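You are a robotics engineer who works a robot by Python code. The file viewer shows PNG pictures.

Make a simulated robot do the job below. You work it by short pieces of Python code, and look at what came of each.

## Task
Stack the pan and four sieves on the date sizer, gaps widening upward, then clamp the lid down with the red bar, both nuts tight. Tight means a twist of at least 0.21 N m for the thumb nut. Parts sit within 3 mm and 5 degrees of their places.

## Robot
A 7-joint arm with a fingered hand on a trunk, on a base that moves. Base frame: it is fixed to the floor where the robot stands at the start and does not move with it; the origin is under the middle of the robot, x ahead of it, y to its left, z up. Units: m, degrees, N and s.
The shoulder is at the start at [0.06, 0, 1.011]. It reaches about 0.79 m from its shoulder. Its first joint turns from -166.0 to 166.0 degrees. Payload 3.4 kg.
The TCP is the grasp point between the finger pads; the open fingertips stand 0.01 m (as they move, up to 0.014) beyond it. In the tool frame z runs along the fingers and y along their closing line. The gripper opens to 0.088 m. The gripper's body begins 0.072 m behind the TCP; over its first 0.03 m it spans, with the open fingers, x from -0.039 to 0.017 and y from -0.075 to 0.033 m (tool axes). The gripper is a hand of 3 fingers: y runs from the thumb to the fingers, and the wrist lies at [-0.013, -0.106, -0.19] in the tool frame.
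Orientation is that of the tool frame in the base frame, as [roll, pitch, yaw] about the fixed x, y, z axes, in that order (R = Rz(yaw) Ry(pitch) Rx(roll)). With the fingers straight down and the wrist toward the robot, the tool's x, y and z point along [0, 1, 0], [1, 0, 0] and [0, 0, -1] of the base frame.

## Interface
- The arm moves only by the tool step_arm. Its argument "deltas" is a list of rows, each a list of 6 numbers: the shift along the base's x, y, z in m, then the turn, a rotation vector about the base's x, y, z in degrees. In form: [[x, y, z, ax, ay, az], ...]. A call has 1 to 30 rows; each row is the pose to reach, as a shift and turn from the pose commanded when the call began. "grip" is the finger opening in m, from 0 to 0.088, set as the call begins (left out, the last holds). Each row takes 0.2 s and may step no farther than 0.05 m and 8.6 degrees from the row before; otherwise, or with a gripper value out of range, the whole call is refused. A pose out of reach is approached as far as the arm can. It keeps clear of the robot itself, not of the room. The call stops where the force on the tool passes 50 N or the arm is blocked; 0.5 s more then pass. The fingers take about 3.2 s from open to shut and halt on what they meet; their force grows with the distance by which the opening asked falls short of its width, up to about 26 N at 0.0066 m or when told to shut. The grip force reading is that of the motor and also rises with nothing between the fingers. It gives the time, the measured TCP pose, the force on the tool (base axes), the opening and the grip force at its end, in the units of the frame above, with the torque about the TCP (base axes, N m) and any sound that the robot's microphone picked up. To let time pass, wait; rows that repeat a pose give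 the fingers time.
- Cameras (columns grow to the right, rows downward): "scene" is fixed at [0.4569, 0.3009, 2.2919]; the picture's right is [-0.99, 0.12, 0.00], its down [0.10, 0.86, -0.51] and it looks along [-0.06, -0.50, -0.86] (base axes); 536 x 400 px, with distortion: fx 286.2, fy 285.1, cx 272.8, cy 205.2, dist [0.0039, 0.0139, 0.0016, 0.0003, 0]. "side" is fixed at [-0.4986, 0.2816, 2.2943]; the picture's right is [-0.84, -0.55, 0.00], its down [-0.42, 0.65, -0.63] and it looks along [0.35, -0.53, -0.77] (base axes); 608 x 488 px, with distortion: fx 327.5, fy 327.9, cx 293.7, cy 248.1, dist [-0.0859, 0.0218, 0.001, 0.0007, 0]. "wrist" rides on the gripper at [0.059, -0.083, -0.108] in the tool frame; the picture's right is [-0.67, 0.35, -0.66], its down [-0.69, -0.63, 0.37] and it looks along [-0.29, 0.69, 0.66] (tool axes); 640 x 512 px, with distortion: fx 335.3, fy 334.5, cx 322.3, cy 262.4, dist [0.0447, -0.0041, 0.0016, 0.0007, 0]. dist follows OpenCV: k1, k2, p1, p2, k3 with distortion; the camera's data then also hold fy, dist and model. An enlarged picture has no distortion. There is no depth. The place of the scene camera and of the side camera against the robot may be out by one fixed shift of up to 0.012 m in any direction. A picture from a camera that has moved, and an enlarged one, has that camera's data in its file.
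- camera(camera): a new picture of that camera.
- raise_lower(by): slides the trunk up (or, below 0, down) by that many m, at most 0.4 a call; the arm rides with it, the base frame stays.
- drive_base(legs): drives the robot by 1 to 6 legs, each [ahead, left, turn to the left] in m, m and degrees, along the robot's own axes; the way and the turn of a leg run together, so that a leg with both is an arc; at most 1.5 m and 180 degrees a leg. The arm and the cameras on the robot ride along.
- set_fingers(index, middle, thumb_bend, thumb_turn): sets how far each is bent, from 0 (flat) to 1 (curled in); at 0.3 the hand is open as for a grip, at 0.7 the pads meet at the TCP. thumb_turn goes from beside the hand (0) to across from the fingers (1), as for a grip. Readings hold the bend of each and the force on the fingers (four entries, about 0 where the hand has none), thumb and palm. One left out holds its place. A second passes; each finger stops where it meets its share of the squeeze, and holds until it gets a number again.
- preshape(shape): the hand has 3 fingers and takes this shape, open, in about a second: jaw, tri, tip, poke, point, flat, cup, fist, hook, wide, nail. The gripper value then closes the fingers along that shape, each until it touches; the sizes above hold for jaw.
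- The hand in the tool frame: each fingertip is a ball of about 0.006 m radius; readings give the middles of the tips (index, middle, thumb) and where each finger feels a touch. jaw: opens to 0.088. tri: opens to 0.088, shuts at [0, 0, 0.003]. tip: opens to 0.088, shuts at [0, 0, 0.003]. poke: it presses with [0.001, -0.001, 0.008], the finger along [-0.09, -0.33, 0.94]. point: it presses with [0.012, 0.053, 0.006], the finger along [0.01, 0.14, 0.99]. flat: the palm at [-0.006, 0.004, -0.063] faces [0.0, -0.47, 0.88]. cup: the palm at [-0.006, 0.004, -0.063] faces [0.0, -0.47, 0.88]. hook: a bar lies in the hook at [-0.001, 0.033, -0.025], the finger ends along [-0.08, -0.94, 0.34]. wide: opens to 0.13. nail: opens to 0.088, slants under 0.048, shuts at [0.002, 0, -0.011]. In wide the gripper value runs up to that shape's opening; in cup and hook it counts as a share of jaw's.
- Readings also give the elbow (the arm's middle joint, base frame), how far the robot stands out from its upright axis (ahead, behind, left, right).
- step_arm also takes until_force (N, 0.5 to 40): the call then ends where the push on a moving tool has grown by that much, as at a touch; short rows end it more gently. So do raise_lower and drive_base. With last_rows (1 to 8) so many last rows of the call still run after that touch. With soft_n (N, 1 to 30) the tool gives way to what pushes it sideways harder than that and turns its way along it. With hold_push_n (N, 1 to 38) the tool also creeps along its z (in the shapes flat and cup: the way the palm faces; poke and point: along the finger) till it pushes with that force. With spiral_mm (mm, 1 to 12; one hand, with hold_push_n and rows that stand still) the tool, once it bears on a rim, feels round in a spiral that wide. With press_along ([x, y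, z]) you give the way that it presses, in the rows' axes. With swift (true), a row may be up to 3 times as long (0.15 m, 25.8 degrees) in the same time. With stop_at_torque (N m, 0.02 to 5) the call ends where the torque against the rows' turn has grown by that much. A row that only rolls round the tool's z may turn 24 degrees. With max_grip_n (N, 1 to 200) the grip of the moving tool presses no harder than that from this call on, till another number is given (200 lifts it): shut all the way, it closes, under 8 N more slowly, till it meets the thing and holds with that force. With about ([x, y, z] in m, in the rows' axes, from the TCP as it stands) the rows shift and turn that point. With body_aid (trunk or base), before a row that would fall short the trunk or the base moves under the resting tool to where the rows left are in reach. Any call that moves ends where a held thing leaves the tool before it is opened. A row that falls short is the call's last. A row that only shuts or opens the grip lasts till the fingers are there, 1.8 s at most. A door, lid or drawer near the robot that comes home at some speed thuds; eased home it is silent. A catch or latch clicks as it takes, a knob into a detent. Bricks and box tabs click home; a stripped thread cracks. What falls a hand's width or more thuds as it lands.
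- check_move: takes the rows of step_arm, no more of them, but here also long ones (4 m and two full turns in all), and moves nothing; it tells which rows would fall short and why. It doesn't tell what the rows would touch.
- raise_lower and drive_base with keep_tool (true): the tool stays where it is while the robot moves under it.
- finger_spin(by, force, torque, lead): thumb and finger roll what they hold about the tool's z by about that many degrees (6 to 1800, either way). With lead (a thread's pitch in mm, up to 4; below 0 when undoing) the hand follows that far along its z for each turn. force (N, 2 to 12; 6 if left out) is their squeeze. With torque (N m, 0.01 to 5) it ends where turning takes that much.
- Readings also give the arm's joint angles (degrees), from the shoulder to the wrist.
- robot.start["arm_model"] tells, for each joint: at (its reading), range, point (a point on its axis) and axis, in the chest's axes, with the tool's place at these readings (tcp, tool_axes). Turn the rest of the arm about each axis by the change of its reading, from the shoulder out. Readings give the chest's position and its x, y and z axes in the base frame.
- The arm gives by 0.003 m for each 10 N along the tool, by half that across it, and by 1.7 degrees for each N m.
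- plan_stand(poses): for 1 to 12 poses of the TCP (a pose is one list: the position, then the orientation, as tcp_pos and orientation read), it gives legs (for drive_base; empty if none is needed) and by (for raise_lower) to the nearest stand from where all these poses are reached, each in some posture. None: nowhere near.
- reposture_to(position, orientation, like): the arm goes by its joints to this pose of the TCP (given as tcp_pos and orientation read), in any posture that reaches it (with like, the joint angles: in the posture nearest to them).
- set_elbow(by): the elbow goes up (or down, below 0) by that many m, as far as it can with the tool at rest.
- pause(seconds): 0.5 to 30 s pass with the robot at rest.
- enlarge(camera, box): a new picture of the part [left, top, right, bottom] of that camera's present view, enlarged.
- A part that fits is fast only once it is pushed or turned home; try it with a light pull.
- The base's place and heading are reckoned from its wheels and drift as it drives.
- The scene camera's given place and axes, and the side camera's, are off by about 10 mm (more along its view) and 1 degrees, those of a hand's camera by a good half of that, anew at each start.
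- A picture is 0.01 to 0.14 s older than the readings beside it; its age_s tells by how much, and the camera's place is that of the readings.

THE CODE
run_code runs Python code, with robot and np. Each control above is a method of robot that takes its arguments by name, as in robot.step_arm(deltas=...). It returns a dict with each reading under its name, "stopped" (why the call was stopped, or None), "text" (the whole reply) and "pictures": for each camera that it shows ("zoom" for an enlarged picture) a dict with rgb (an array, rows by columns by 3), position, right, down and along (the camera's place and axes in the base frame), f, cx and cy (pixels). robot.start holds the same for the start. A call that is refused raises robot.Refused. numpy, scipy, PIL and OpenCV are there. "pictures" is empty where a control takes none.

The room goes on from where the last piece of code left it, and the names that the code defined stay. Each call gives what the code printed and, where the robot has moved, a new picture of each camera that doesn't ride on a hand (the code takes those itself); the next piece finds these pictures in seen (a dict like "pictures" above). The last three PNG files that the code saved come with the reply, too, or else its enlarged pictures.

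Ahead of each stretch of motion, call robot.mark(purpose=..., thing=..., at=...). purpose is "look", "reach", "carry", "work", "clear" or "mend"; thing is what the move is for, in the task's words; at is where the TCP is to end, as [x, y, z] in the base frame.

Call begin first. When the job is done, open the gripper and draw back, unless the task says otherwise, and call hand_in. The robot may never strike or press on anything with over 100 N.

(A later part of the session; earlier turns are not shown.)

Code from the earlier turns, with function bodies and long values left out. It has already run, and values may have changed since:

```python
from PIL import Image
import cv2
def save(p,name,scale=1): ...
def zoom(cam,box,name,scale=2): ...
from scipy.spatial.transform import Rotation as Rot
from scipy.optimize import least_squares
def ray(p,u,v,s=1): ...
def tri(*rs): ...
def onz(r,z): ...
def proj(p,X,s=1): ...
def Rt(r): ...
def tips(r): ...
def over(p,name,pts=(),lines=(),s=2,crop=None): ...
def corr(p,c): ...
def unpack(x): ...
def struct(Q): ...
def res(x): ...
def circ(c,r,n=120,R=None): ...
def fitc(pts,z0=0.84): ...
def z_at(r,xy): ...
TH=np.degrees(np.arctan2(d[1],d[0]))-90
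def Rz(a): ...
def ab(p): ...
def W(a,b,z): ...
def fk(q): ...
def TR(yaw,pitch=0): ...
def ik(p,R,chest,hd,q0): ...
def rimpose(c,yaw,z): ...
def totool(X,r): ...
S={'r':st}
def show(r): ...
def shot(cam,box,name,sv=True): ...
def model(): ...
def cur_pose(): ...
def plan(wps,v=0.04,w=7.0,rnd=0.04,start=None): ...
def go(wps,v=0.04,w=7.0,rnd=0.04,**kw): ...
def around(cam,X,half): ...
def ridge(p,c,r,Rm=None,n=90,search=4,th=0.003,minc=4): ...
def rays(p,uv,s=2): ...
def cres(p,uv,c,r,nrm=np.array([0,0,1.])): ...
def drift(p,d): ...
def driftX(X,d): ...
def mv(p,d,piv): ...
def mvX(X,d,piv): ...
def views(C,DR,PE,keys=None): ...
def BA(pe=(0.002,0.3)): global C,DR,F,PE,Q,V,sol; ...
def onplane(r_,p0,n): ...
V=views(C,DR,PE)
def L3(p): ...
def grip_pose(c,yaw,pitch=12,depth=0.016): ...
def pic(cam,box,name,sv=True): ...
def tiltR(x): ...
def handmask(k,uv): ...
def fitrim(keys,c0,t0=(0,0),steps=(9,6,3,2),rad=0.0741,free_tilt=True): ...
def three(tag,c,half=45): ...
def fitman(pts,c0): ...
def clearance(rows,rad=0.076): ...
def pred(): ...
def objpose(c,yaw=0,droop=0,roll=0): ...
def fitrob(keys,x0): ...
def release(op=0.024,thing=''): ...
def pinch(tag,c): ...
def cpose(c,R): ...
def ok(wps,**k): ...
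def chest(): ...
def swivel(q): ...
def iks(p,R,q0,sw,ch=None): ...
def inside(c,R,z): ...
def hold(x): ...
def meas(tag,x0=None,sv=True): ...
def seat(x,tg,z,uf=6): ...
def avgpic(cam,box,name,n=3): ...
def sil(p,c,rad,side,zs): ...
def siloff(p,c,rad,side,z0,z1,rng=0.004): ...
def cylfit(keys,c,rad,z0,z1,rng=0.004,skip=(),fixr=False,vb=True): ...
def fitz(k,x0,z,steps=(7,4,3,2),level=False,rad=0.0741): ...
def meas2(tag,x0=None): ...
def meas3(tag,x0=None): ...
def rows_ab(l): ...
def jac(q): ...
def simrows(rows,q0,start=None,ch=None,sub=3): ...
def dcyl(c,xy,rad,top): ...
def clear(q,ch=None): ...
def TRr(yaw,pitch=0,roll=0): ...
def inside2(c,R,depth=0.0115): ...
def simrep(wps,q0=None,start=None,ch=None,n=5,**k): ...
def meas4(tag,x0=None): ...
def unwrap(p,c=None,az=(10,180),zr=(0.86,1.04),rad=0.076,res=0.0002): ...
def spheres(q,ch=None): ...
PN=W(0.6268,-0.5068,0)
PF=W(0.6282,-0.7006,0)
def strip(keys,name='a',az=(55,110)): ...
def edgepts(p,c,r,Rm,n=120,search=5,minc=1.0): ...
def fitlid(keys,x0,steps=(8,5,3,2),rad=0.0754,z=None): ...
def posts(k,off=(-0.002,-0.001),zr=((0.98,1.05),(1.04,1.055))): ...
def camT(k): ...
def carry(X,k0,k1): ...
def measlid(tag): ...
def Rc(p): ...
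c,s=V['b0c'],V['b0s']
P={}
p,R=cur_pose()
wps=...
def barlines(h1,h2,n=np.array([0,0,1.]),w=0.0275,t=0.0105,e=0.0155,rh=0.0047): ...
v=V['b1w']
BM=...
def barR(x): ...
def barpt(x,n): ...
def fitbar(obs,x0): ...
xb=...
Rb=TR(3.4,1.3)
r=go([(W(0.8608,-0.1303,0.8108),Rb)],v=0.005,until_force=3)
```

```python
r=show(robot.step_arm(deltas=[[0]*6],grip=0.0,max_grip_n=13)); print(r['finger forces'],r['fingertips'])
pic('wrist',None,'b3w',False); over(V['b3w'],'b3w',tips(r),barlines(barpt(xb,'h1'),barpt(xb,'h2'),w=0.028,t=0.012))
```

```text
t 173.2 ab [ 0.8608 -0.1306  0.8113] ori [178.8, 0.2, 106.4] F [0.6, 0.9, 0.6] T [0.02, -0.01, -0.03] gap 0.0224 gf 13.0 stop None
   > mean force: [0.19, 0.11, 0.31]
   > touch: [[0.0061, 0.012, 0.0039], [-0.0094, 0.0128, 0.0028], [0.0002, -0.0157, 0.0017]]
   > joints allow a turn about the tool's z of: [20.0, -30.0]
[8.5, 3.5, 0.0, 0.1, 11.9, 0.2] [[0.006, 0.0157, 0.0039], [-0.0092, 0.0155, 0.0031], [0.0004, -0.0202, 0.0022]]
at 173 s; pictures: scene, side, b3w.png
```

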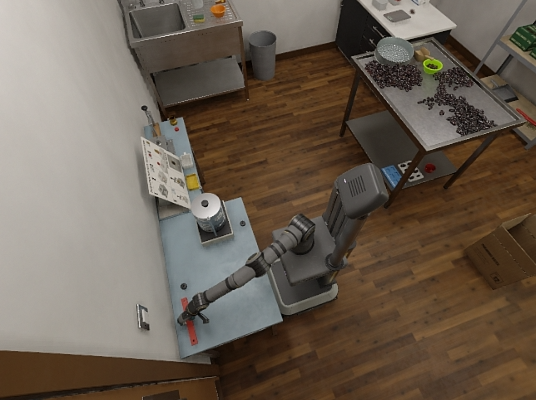

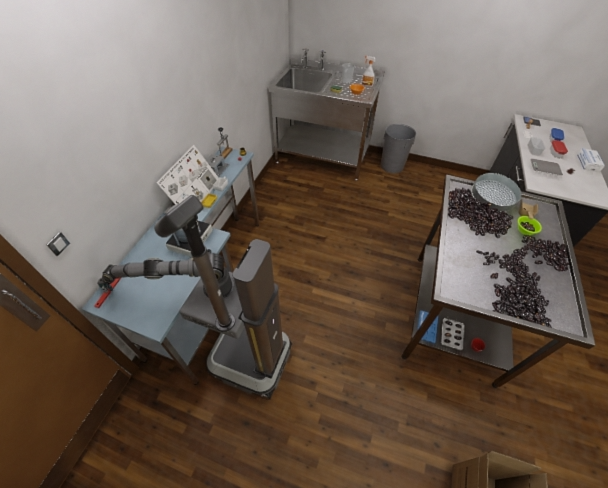

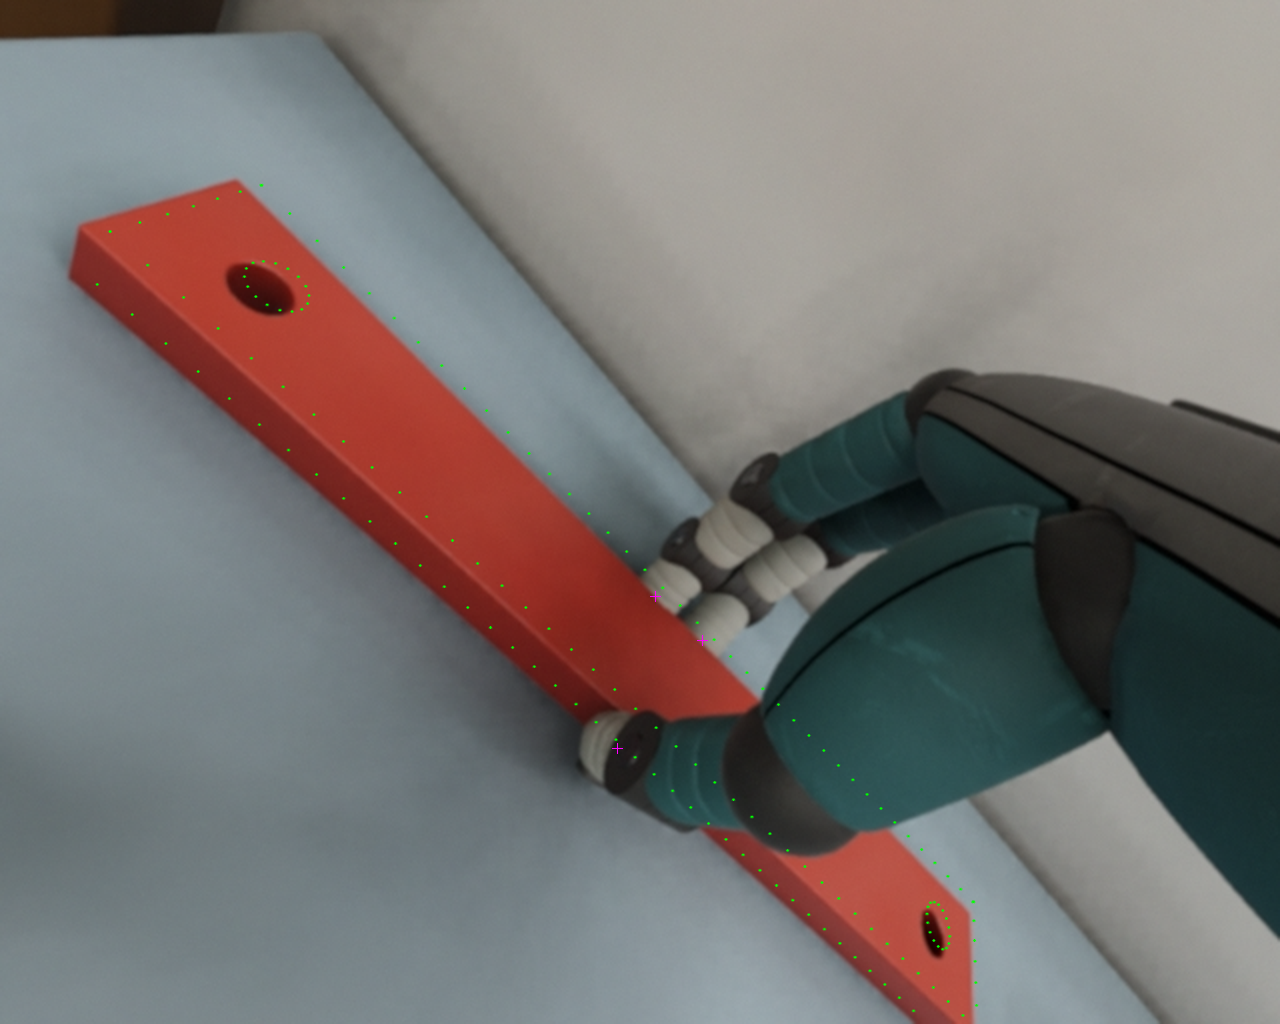

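```python
p,R=cur_pose()
robot.mark(purpose='carry',thing='red bar',at=L3(W(0.6275,-0.6037,1.069)))
r=go([(p+W(-0.012,-0.003,0.05),R)],v=0.018); print(r['finger forces'],r['fingertips'],r['joint angles'])
pic('wrist',None,'b4w'); pic('side',around('side',W(0.85,-0.13,0.86),28),'b4s');
```

```text
t 174.8 ab [ 0.8488 -0.1326  0.8611] ori [178.8, 0.2, 106.5] F [0.2, -0.6, -2.6] T [0.03, -0.03, 0.03] gap 0.0219 gf 12.8 stop None
   > touch: [[0.0057, 0.0116, 0.003], [-0.0099, 0.0124, 0.0019], [0.0009, -0.0163, 0.0018]]
   > joints allow a turn about the tool's z of: [40.0, -50.0]
[8.1, 3.9, 0.0, 0.0, 12.1, 0.0] [[0.006, 0.0157, 0.0039], [-0.0103, 0.0163, 0.0028], [0.0004, -0.0202, 0.0022]] [-31.8, 70.6, -33.5, 56.7, 41.8, 23.5, -8.0]
at 175 s; pictures: scene, side, b4w.png, b4s.png
```

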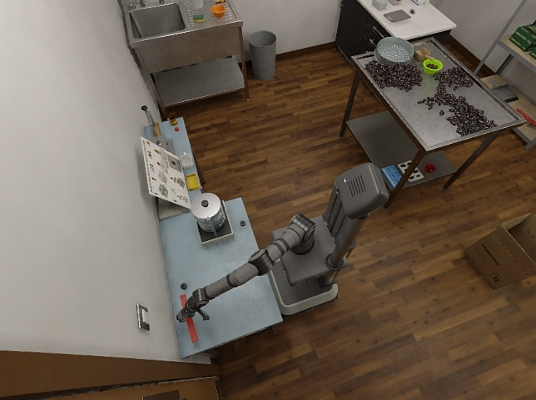

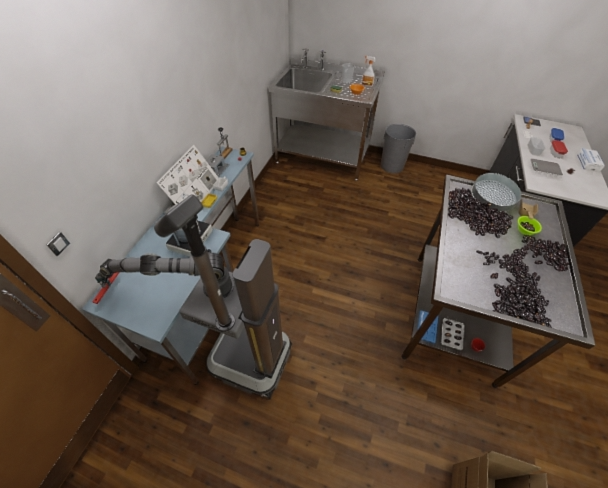

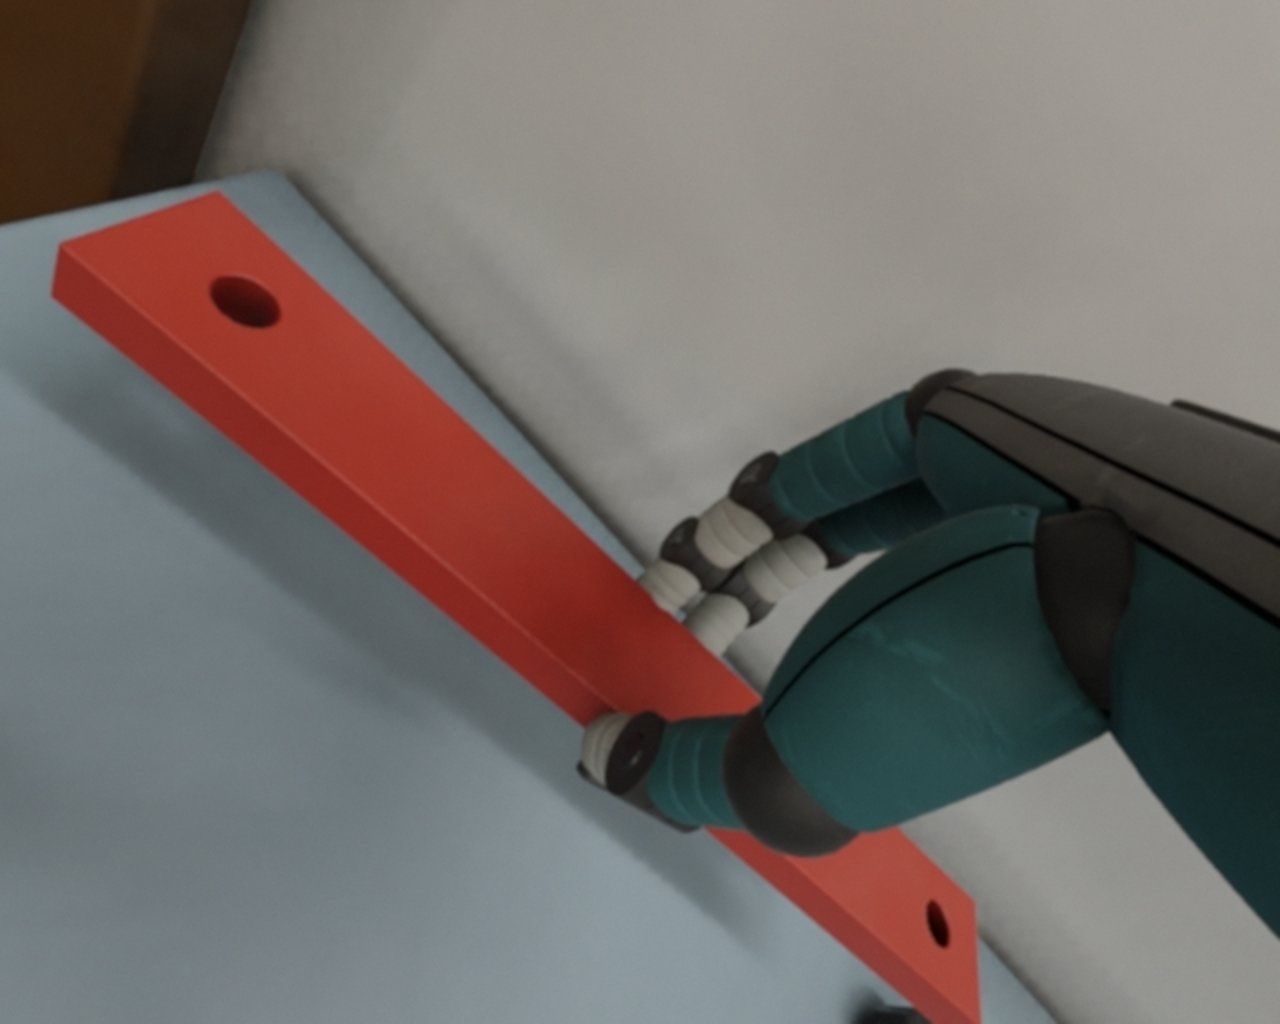

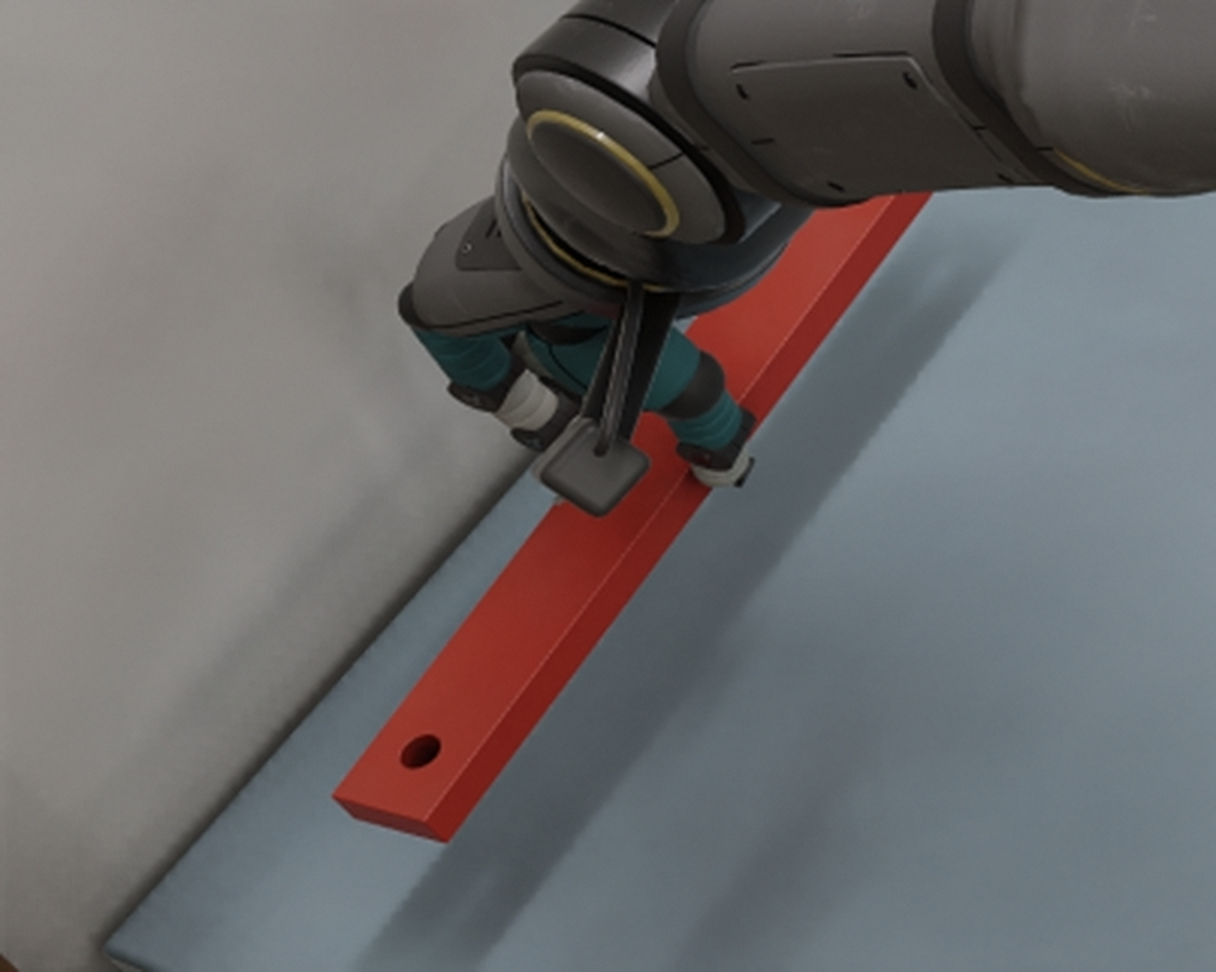

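```python
x3=fitbar({'b3w':{'h2':(260.5,289),'h1':(932.5,934),'c3':(237,179),'c4':(79,226),'d4':(68,276),'c1':(969,912)}},[0.86,-0.13,0.815,0,0,3.6])
x4b=fitbar({'b4w':{'h2':(245,301.5),'h1':(938,924),'c3':(219,191),'c4':(61,244),'d4':(51,294),'c1':(975,903)}},[0.85,-0.13,0.865,0,0,3.6])
p,R=cur_pose()
corrR=Rot.from_rotvec(np.radians([-x3[3],-x3[4],0])).as_matrix()
Rbar=Rz(TH)@corrR@Rz(-TH)@barR(x4b)
S['H']=(R.T@(W(*x4b[:3])-p),R.T@Rbar); print(S['H'][0])
yawP=np.degrees(np.arctan2(-ab(PN-PF)[0],ab(PN-PF)[1])); print('post yaw',yawP)
pe,Re=objpose(W(0.6262,-0.6048,1.0821+0.012+0.009),yawP)
print(ab(pe),Rot.from_matrix(Re).as_euler('xyz',degrees=True))
wps=[(W(0.80,-0.16,1.0),R),(W(0.73,-0.27,1.135),Re),(W(0.64,-0.55,1.135),Re),(pe+[0,0,0.025],Re),(pe,Re)]
print(ok(wps)); simrep(wps,v=0.03)
rows=plan(wps,v=0.03); print(np.array([ab(p+d[:3]) for d in rows]).round(3))
```

```text
bar [ 0.8579 -0.1302  0.8127] rot(a,b,z) [-0.03  0.46  3.36] res [-1.2 -2.6 -0.1  0.3  2.6  0.3 -0.  -1.2 -1.   3.5 -0.2 -0.5]
bar [ 0.8452 -0.1341  0.8625] rot(a,b,z) [-1.31  0.77  4.41] res [-0.9 -2.9  0.1  1.4  2.5  0.6 -0.8 -1.3 -0.2  3.5 -0.6 -1.5]
[-0.0013 -0.0036 -0.0015]
post yaw 0.4138942003548321
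[ 0.6299 -0.6035  1.1018] [178.4562  -1.0931 102.5165]
True
rows 26 end [ 11.  30. -51.  84.  62.  65. -76.] sw -25 lim margin [119.  49.  91.  48. 102.  49.  96.] maxstep 7 {'postN': (0.041, 'tip', 21), 'wall': (0.046, 'palm', 1), 'knob': (0.031, 'tip', 26)}
[[ 0.845 -0.135  0.872]
 [ 0.837 -0.139  0.894]
 [ 0.828 -0.144  0.921]
 [ 0.818 -0.15   0.948]
 [ 0.809 -0.155  0.975]
 [ 0.799 -0.165  1.   ]
 [ 0.788 -0.179  1.023]
 [ 0.777 -0.196  1.044]
 [ 0.766 -0.213  1.065]
 [ 0.755 -0.23   1.086]
 [ 0.744 -0.247  1.107]
 [ 0.733 -0.268  1.125]
 [ 0.723 -0.293  1.134]
 [ 0.714 -0.321  1.135]
 [ 0.705 -0.349  1.135]
 [ 0.696 -0.376  1.135]
 [ 0.687 -0.404  1.135]
 [ 0.678 -0.432  1.135]
 [ 0.669 -0.46   1.135]
 [ 0.66  -0.487  1.135]
 [ 0.651 -0.515  1.135]
 [ 0.643 -0.543  1.134]
 [ 0.636 -0.571  1.132]
 [ 0.631 -0.596  1.125]
 [ 0.63  -0.603  1.11 ]
 [ 0.63  -0.603  1.102]]
at 175 s; pictures: scene, side
```

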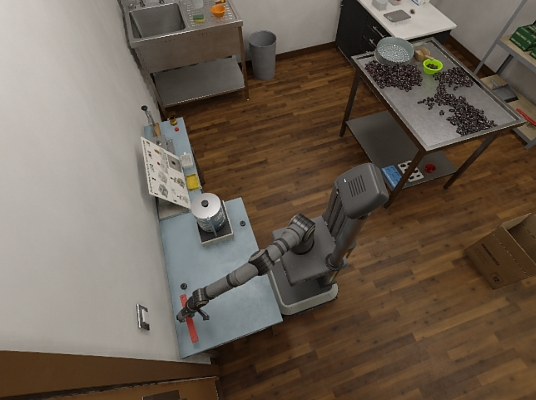

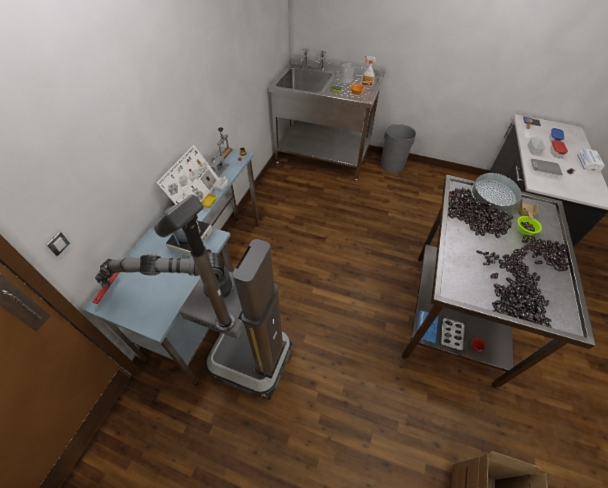

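```python
r=go(wps,v=0.03); print(r['finger forces'],r['joint angles'])
pic('wrist',None,'b5w'); pic('scene',around('scene',W(0.6275,-0.6037,1.085),29),'b5c');
```

```text
t 181.2 ab [ 0.63   -0.6019  1.103 ] ori [178.1, -1.1, 102.7] F [0.0, 0.4, -2.7] T [0.02, 0.02, 0.01] gap 0.0215 gf 13.0 stop None
   > touch: [[0.0064, 0.0115, 0.0026], [-0.0095, 0.013, 0.0027], [-0.0006, -0.0161, 0.0019]]
   > joints allow a turn about the tool's z of: [150.0, -60.0]
[8.3, 3.9, 0.0, 0.0, 12.1, 0.0] [11.9, 28.9, -49.4, 84.4, 61.1, 63.5, -76.0]
at 181 s; pictures: scene, side, b5w.png, b5c.png
```

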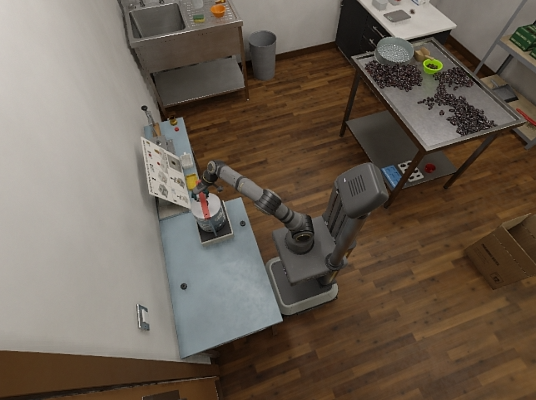

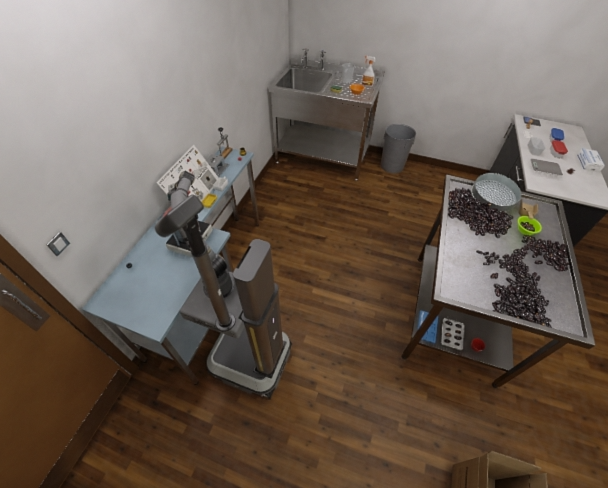

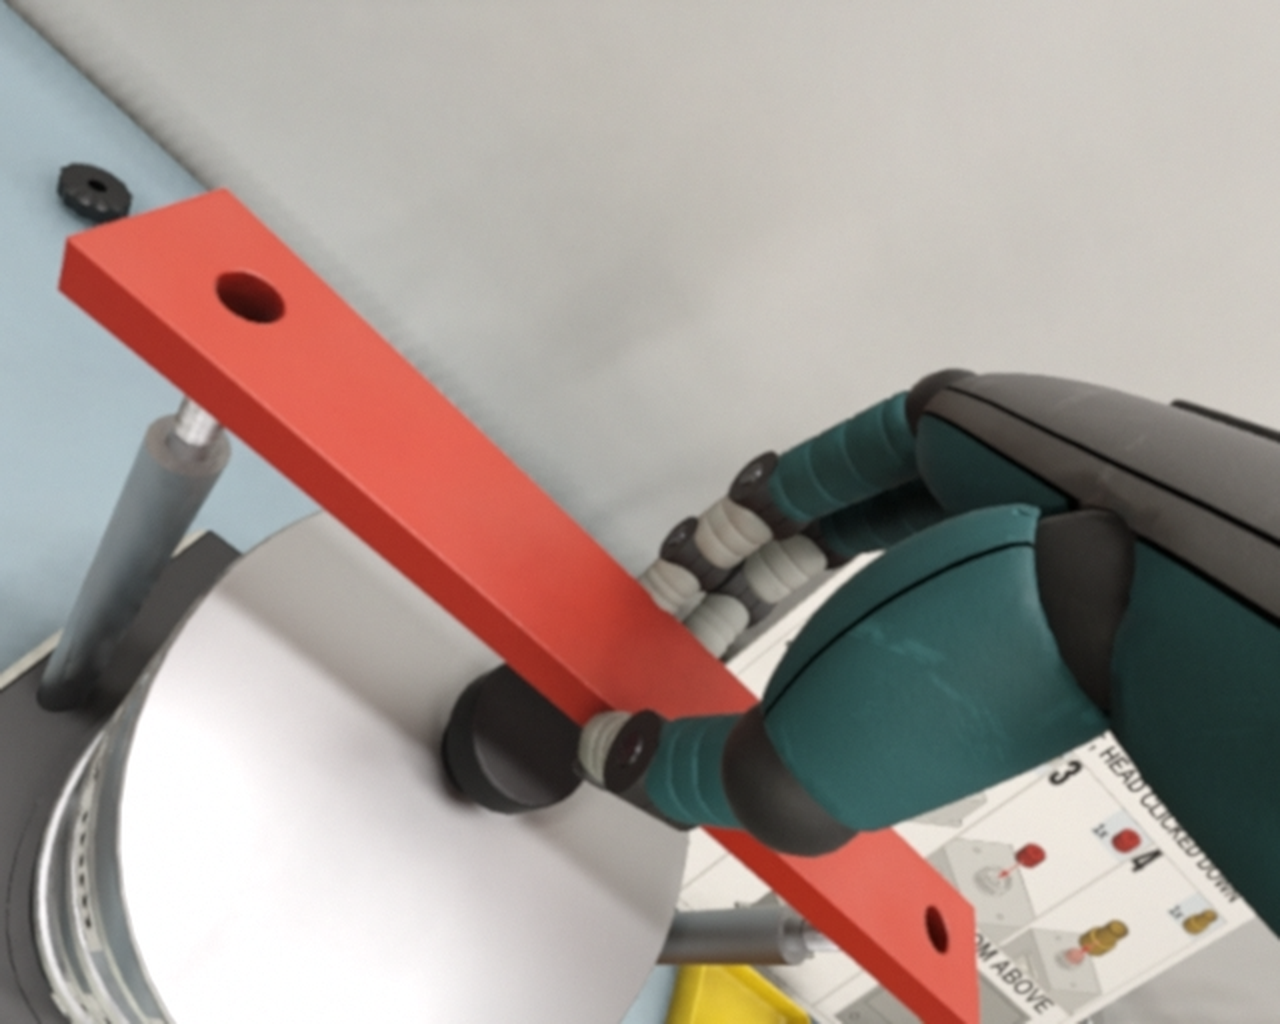

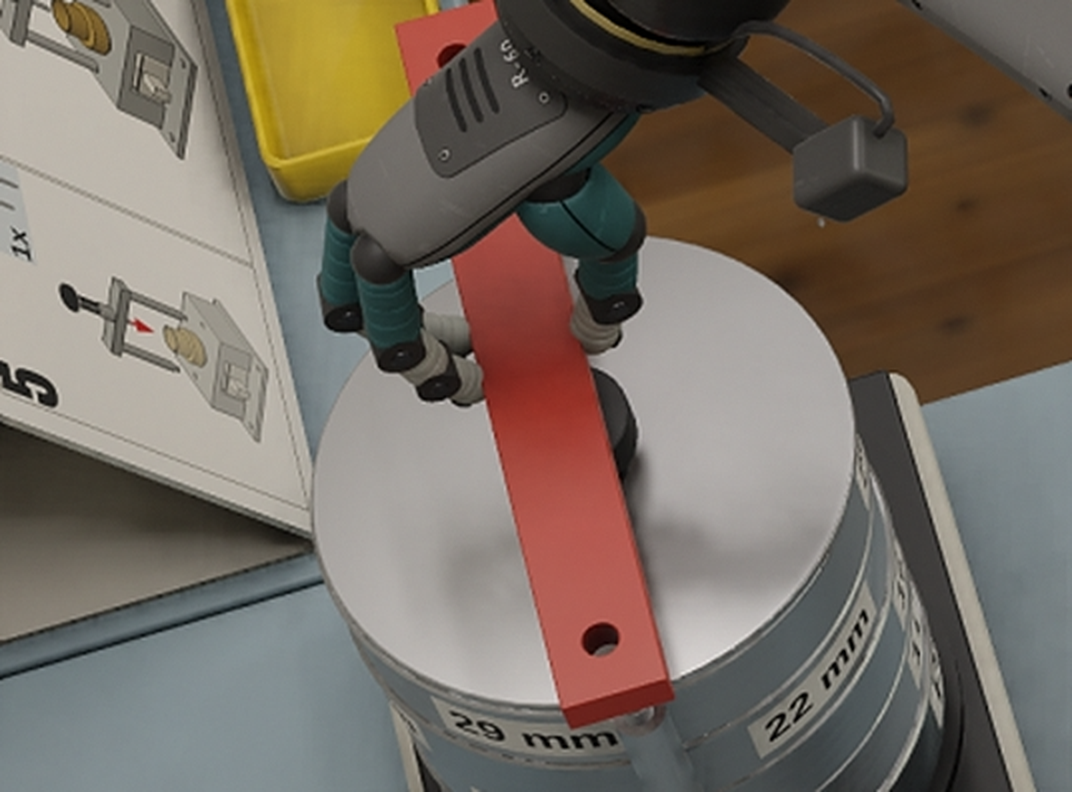

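```python
pic('wrist',[0,80,230,264],'b5n'); pic('wrist',[320,376,490,512],'b5f'); pic('scene',around('scene',W(0.6275,-0.6037,1.09),33),'b5d');
```

```text
at 181 s; pictures: b5n.png, b5f.png, b5d.png
```

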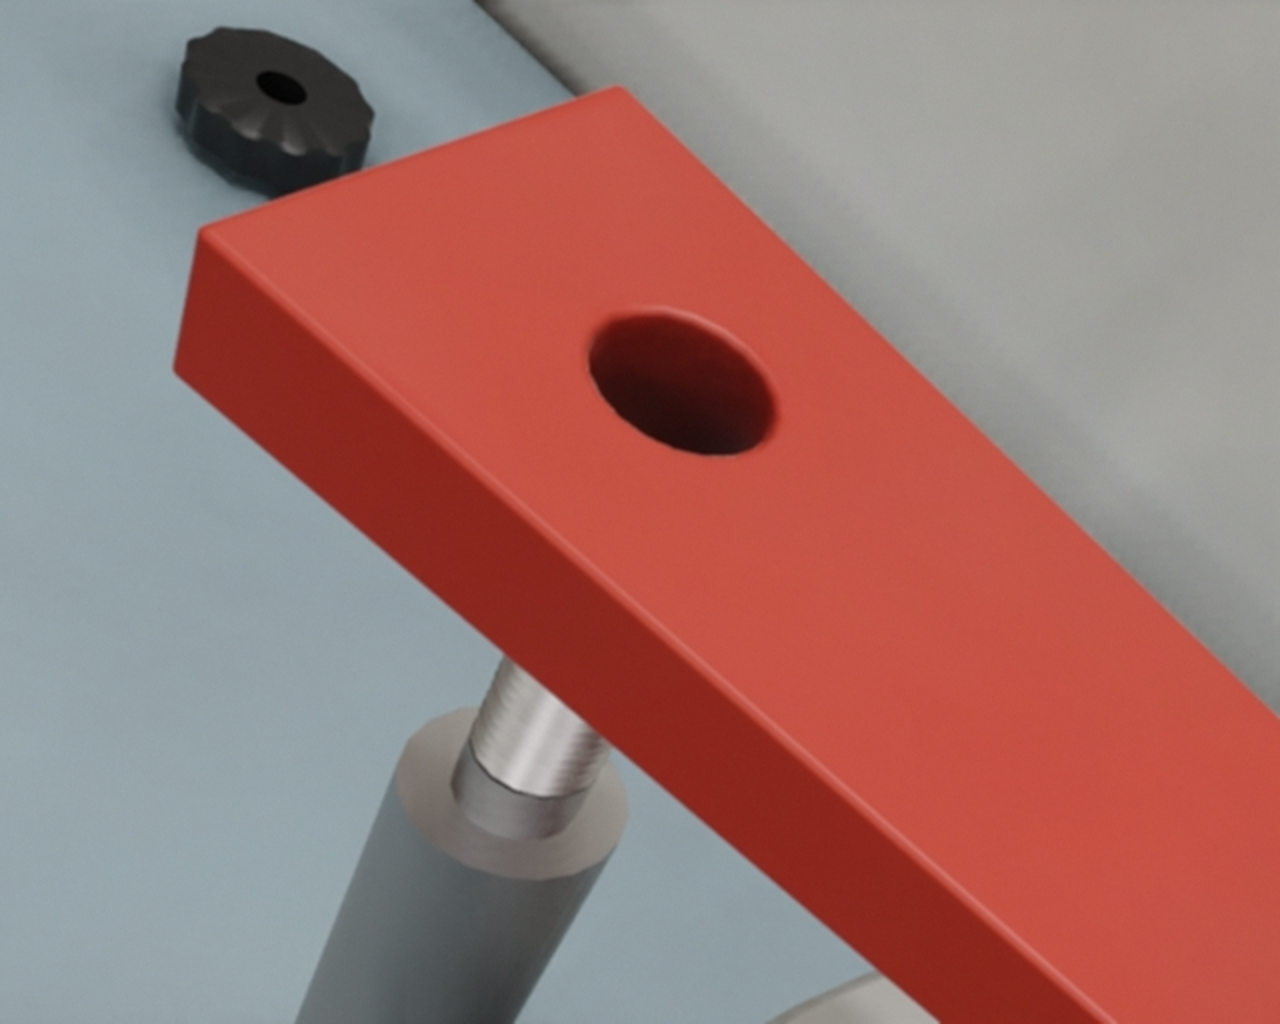

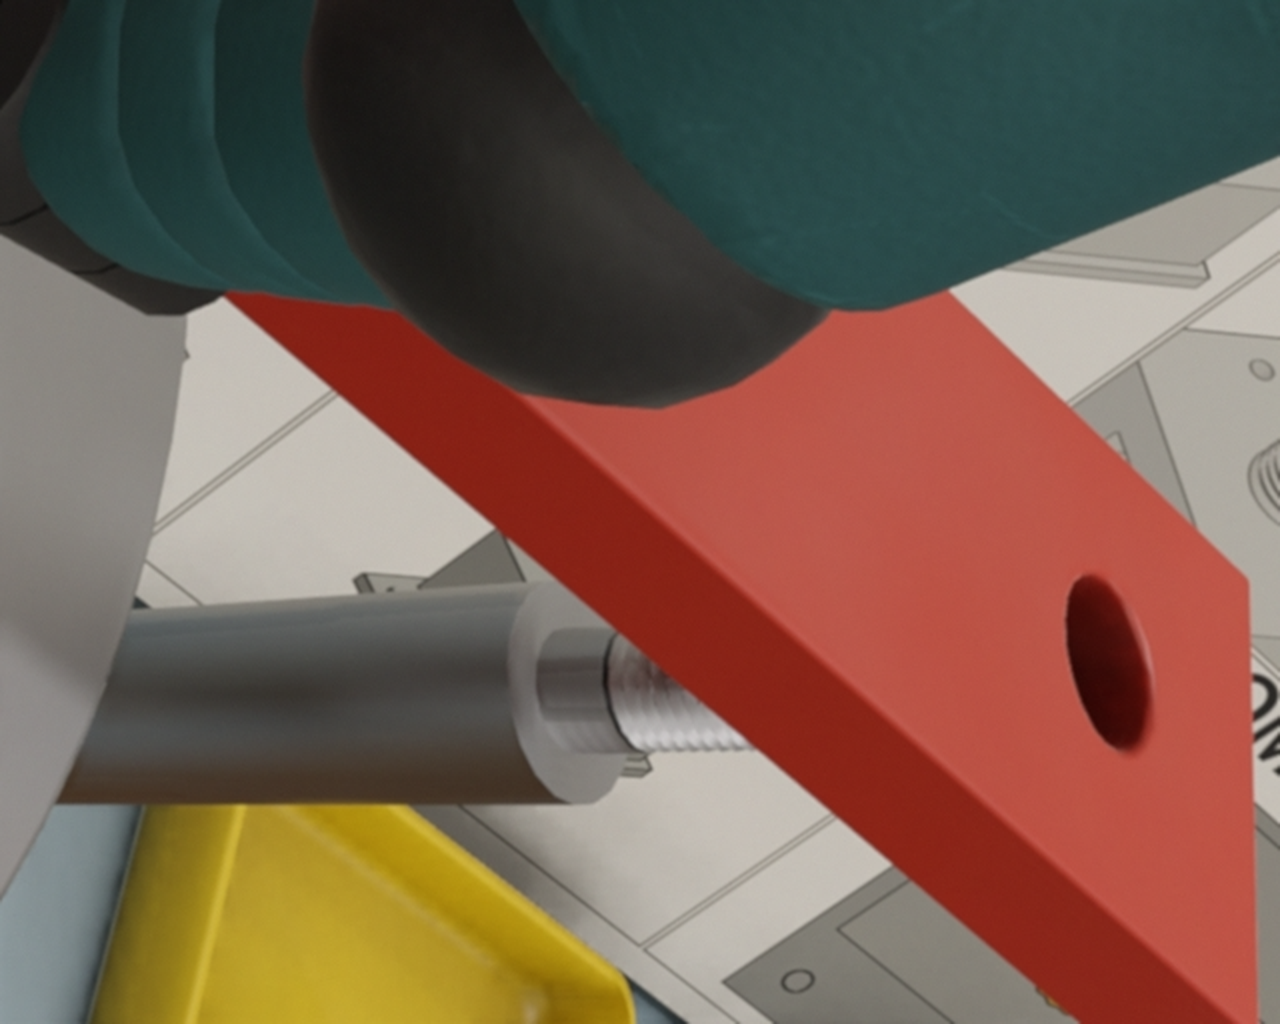

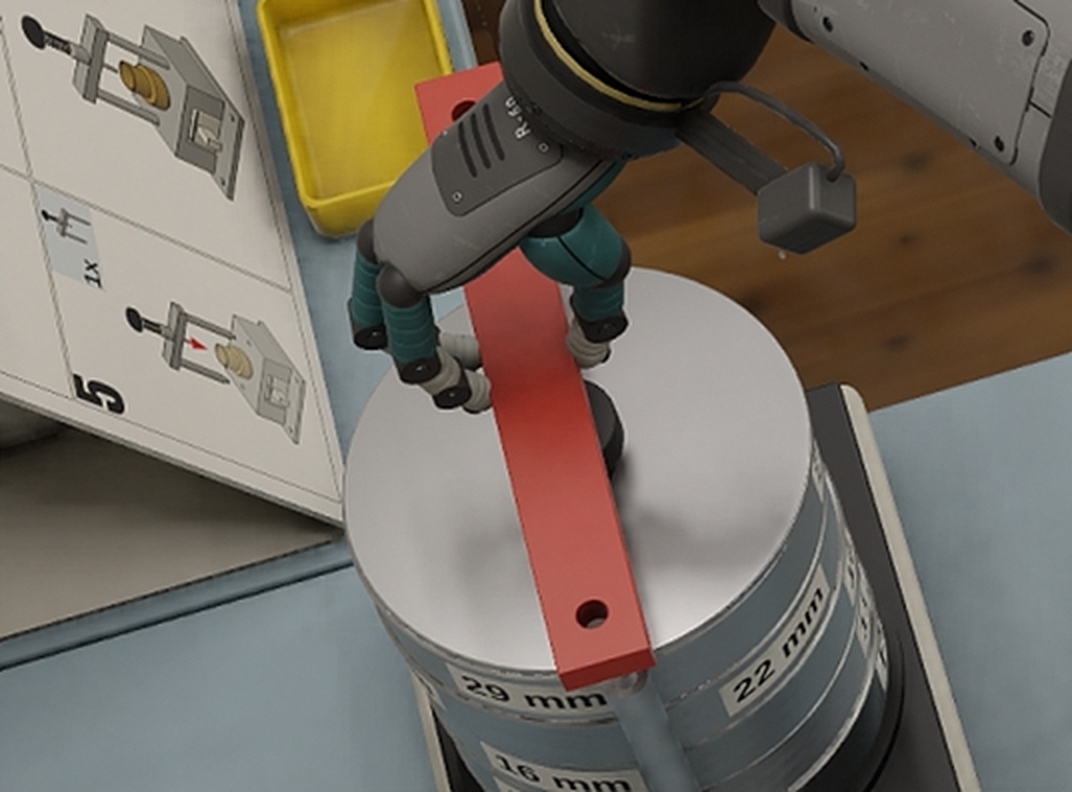

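```python
def wcorr(v,d):
    q=dict(v); Rm=Rot.from_rotvec(np.radians(W(*d[3:]))).as_matrix(); q['position']=np.array(v['position'])+W(*d[:3])
    for k in('right','down','along'): q[k]=Rm@np.array(v[k])
    return q
FIX={'shN':PN+[0,0,1.0589],'shF':PF+[0,0,1.0589],'baseN':PN+[0,0,0.863],'topN':PN+[0,0,1.0821],'topF':PF+[0,0,1.0821]}
def joint(obsW,obsS,x0,ws=1.0):
    def f(y):
        r=[]
        for k,d in obsW.items():
            v=wcorr(V[k],y[6:12]); sc=335/v['f']
            for n,uv in d.items(): r+=list((proj(v,FIX[n] if n in FIX else barpt(y,np.array(BM[n])*y[12:15] if n[0]!='h' else n),2)[0]-uv)*sc/(3 if n=='baseN' else 1))
        for k,d in obsS.items():
            for n,uv in d.items(): r+=list((proj(V[k],barpt(y,np.array(BM[n])*y[12:15] if n[0]!='h' else n),2)[0]-uv)*ws)
        return np.r_[r,y[6:9]/0.003,y[9:12]/0.5,(y[12:15]-1)/[0.02,0.005,0.05]]
    s=least_squares(f,np.r_[x0,np.zeros(6),1,1,1],x_scale=[.01]*3+[5]*3+[.01]*3+[5]*3+[.1]*3); y=s.x
    print('bar',y[:3].round(4),y[3:6].round(2),'cam',y[6:9].round(4),y[9:12].round(2),y[12:].round(3),'rms',np.sqrt(np.mean(s.fun**2)).round(2))
    for n,P_ in(('near',PN),('far',PF)):
        h=barpt(y,(0,0.0968 if n=='near' else -0.0968,-0.012)); print(n,'hole bottom - stud top (mm)',(ab(h-P_-[0,0,1.0821])*1000).round(1))
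    return y
oW={'b5n':{'h2':(682,381),'c3':(621,84),'c4':(199,229),'d4':(173,372),'shN':(513,793)},'b5f':{'h1':(1110,664),'c1':(1249,579),'shF':(566,692)},'b5w':{'baseN':(66,689)}}
oS={'b5d':{'h2':(591.5,614),'c3':(559,672),'c4':(650,647),'d4':(655,666),'d3':(566,690),'c1':(414,85)},'b5c':{'h2':(600.5,639),'c3':(562,706),'c4':(668,679),'c1':(395,25),'d3':(570,728),'d4':(674,698)}}
x0=[0.627,-0.603,1.103,0,0,0]
y=joint(oW,oS,x0,0.7); joint(oW,{},x0);
```

```text
bar [ 0.6278 -0.6019  1.1043] [ 0.34 -1.05  0.13] cam [0.0018 0.0021 0.0007] [0.06 0.18 0.21] [0.984 1.003 0.967] rms 0.52
near hole bottom - stud top (mm) [ 1.   1.8 10.7]
far hole bottom - stud top (mm) [-0.   2.   9.6]
bar [ 0.6279 -0.6019  1.1043] [ 0.33 -0.28  0.13] cam [0.0021 0.0022 0.0008] [0.03 0.3  0.2 ] [0.985 1.003 0.971] rms 0.37
near hole bottom - stud top (mm) [ 0.9  1.8 10.7]
far hole bottom - stud top (mm) [-0.1  2.   9.6]
at 181 s; pictures: none, as the robot has not moved
```

```python
def rowsT(l): return [list(W(*d[:3]))+list(W(*d[3:])) for d in l]
d=np.array([-0.0005,-0.0019,-0.008,-0.33,0.3,0.29])
r=show(robot.step_arm(deltas=rowsT([d*0.5,d*0.85,d])))
def track(k0,k1,pts,h=26,sr=130):
    "follow points from one view to another by template matching"
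    up=lambda k:np.array(Image.fromarray(np.asarray(V[k]['rgb']).astype(np.uint8)).resize((V[k]['rgb'].shape[1]*2,V[k]['rgb'].shape[0]*2),Image.LANCZOS))
    A,B=[cv2.copyMakeBorder(up(k),300,300,300,300,cv2.BORDER_REPLICATE) for k in(k0,k1)]; out={}
    for n,(u,v) in pts.items():
        hh=h if n[0] in 'cd' else (110 if V[k0]['f']<2000 else 26); iu,iv=int(u)+300,int(v)+300
        m=cv2.matchTemplate(B[iv-hh-sr:iv+hh+sr,iu-hh-sr:iu+hh+sr],A[iv-hh:iv+hh,iu-hh:iu+hh],cv2.TM_CCOEFF_NORMED); _,mx,_,l=cv2.minMaxLoc(m)
        out[n]=(u+l[0]-sr,v+l[1]-sr); print(k1,n,out[n],round(mx,2))
    return out
pic('wrist',[0,80,230,264],'b6n'); pic('wrist',[320,376,490,512],'b6f'); pic('scene',around('scene',W(0.6275,-0.6037,1.09),33),'b6d'); pic('wrist',None,'b6w',False)
oW6={'b6n':track('b5n','b6n',oW['b5n']),'b6f':track('b5f','b6f',oW['b5f']),'b6w':track('b5w','b6w',{'c':(66,689)})}
oS6={'b6d':track('b5d','b6d',oS['b5d'],h=12,sr=30)}
```

```text
t 182.1 ab [ 0.628  -0.6056  1.0946] ori [178.7, -0.6, 102.5] F [0.3, -0.1, -1.8] T [-0.02, 0.03, -0.01] gap 0.0215 gf 12.7 stop None
   > touch: [[0.0059, 0.0116, 0.0034], [-0.0097, 0.012, 0.0027], [0.0008, -0.0157, 0.002]]
   > joints allow a turn about the tool's z of: [150.0, -60.0]
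b6n h2 (682, 380) 1.0
b6n c3 (491, 126) 0.71
b6n c4 (199, 228) 0.99
b6n d4 (173, 371) 1.0
b6n shN (492, 771) 0.57
b6f h1 (1109, 664) 1.0
b6f c1 (1249, 579) 0.95
b6f shF (525, 656) 0.63
b6w c (68, 670) 0.97
b6d h2 (599.5, 619) 1.0
b6d c3 (566, 672) 0.88
b6d c4 (656, 645) 0.86
b6d d4 (663, 670) 0.93
b6d d3 (566, 690) 0.77
b6d c1 (421, 91) 0.98
at 182 s; pictures: scene, side, b6n.png, b6f.png, b6d.png
```

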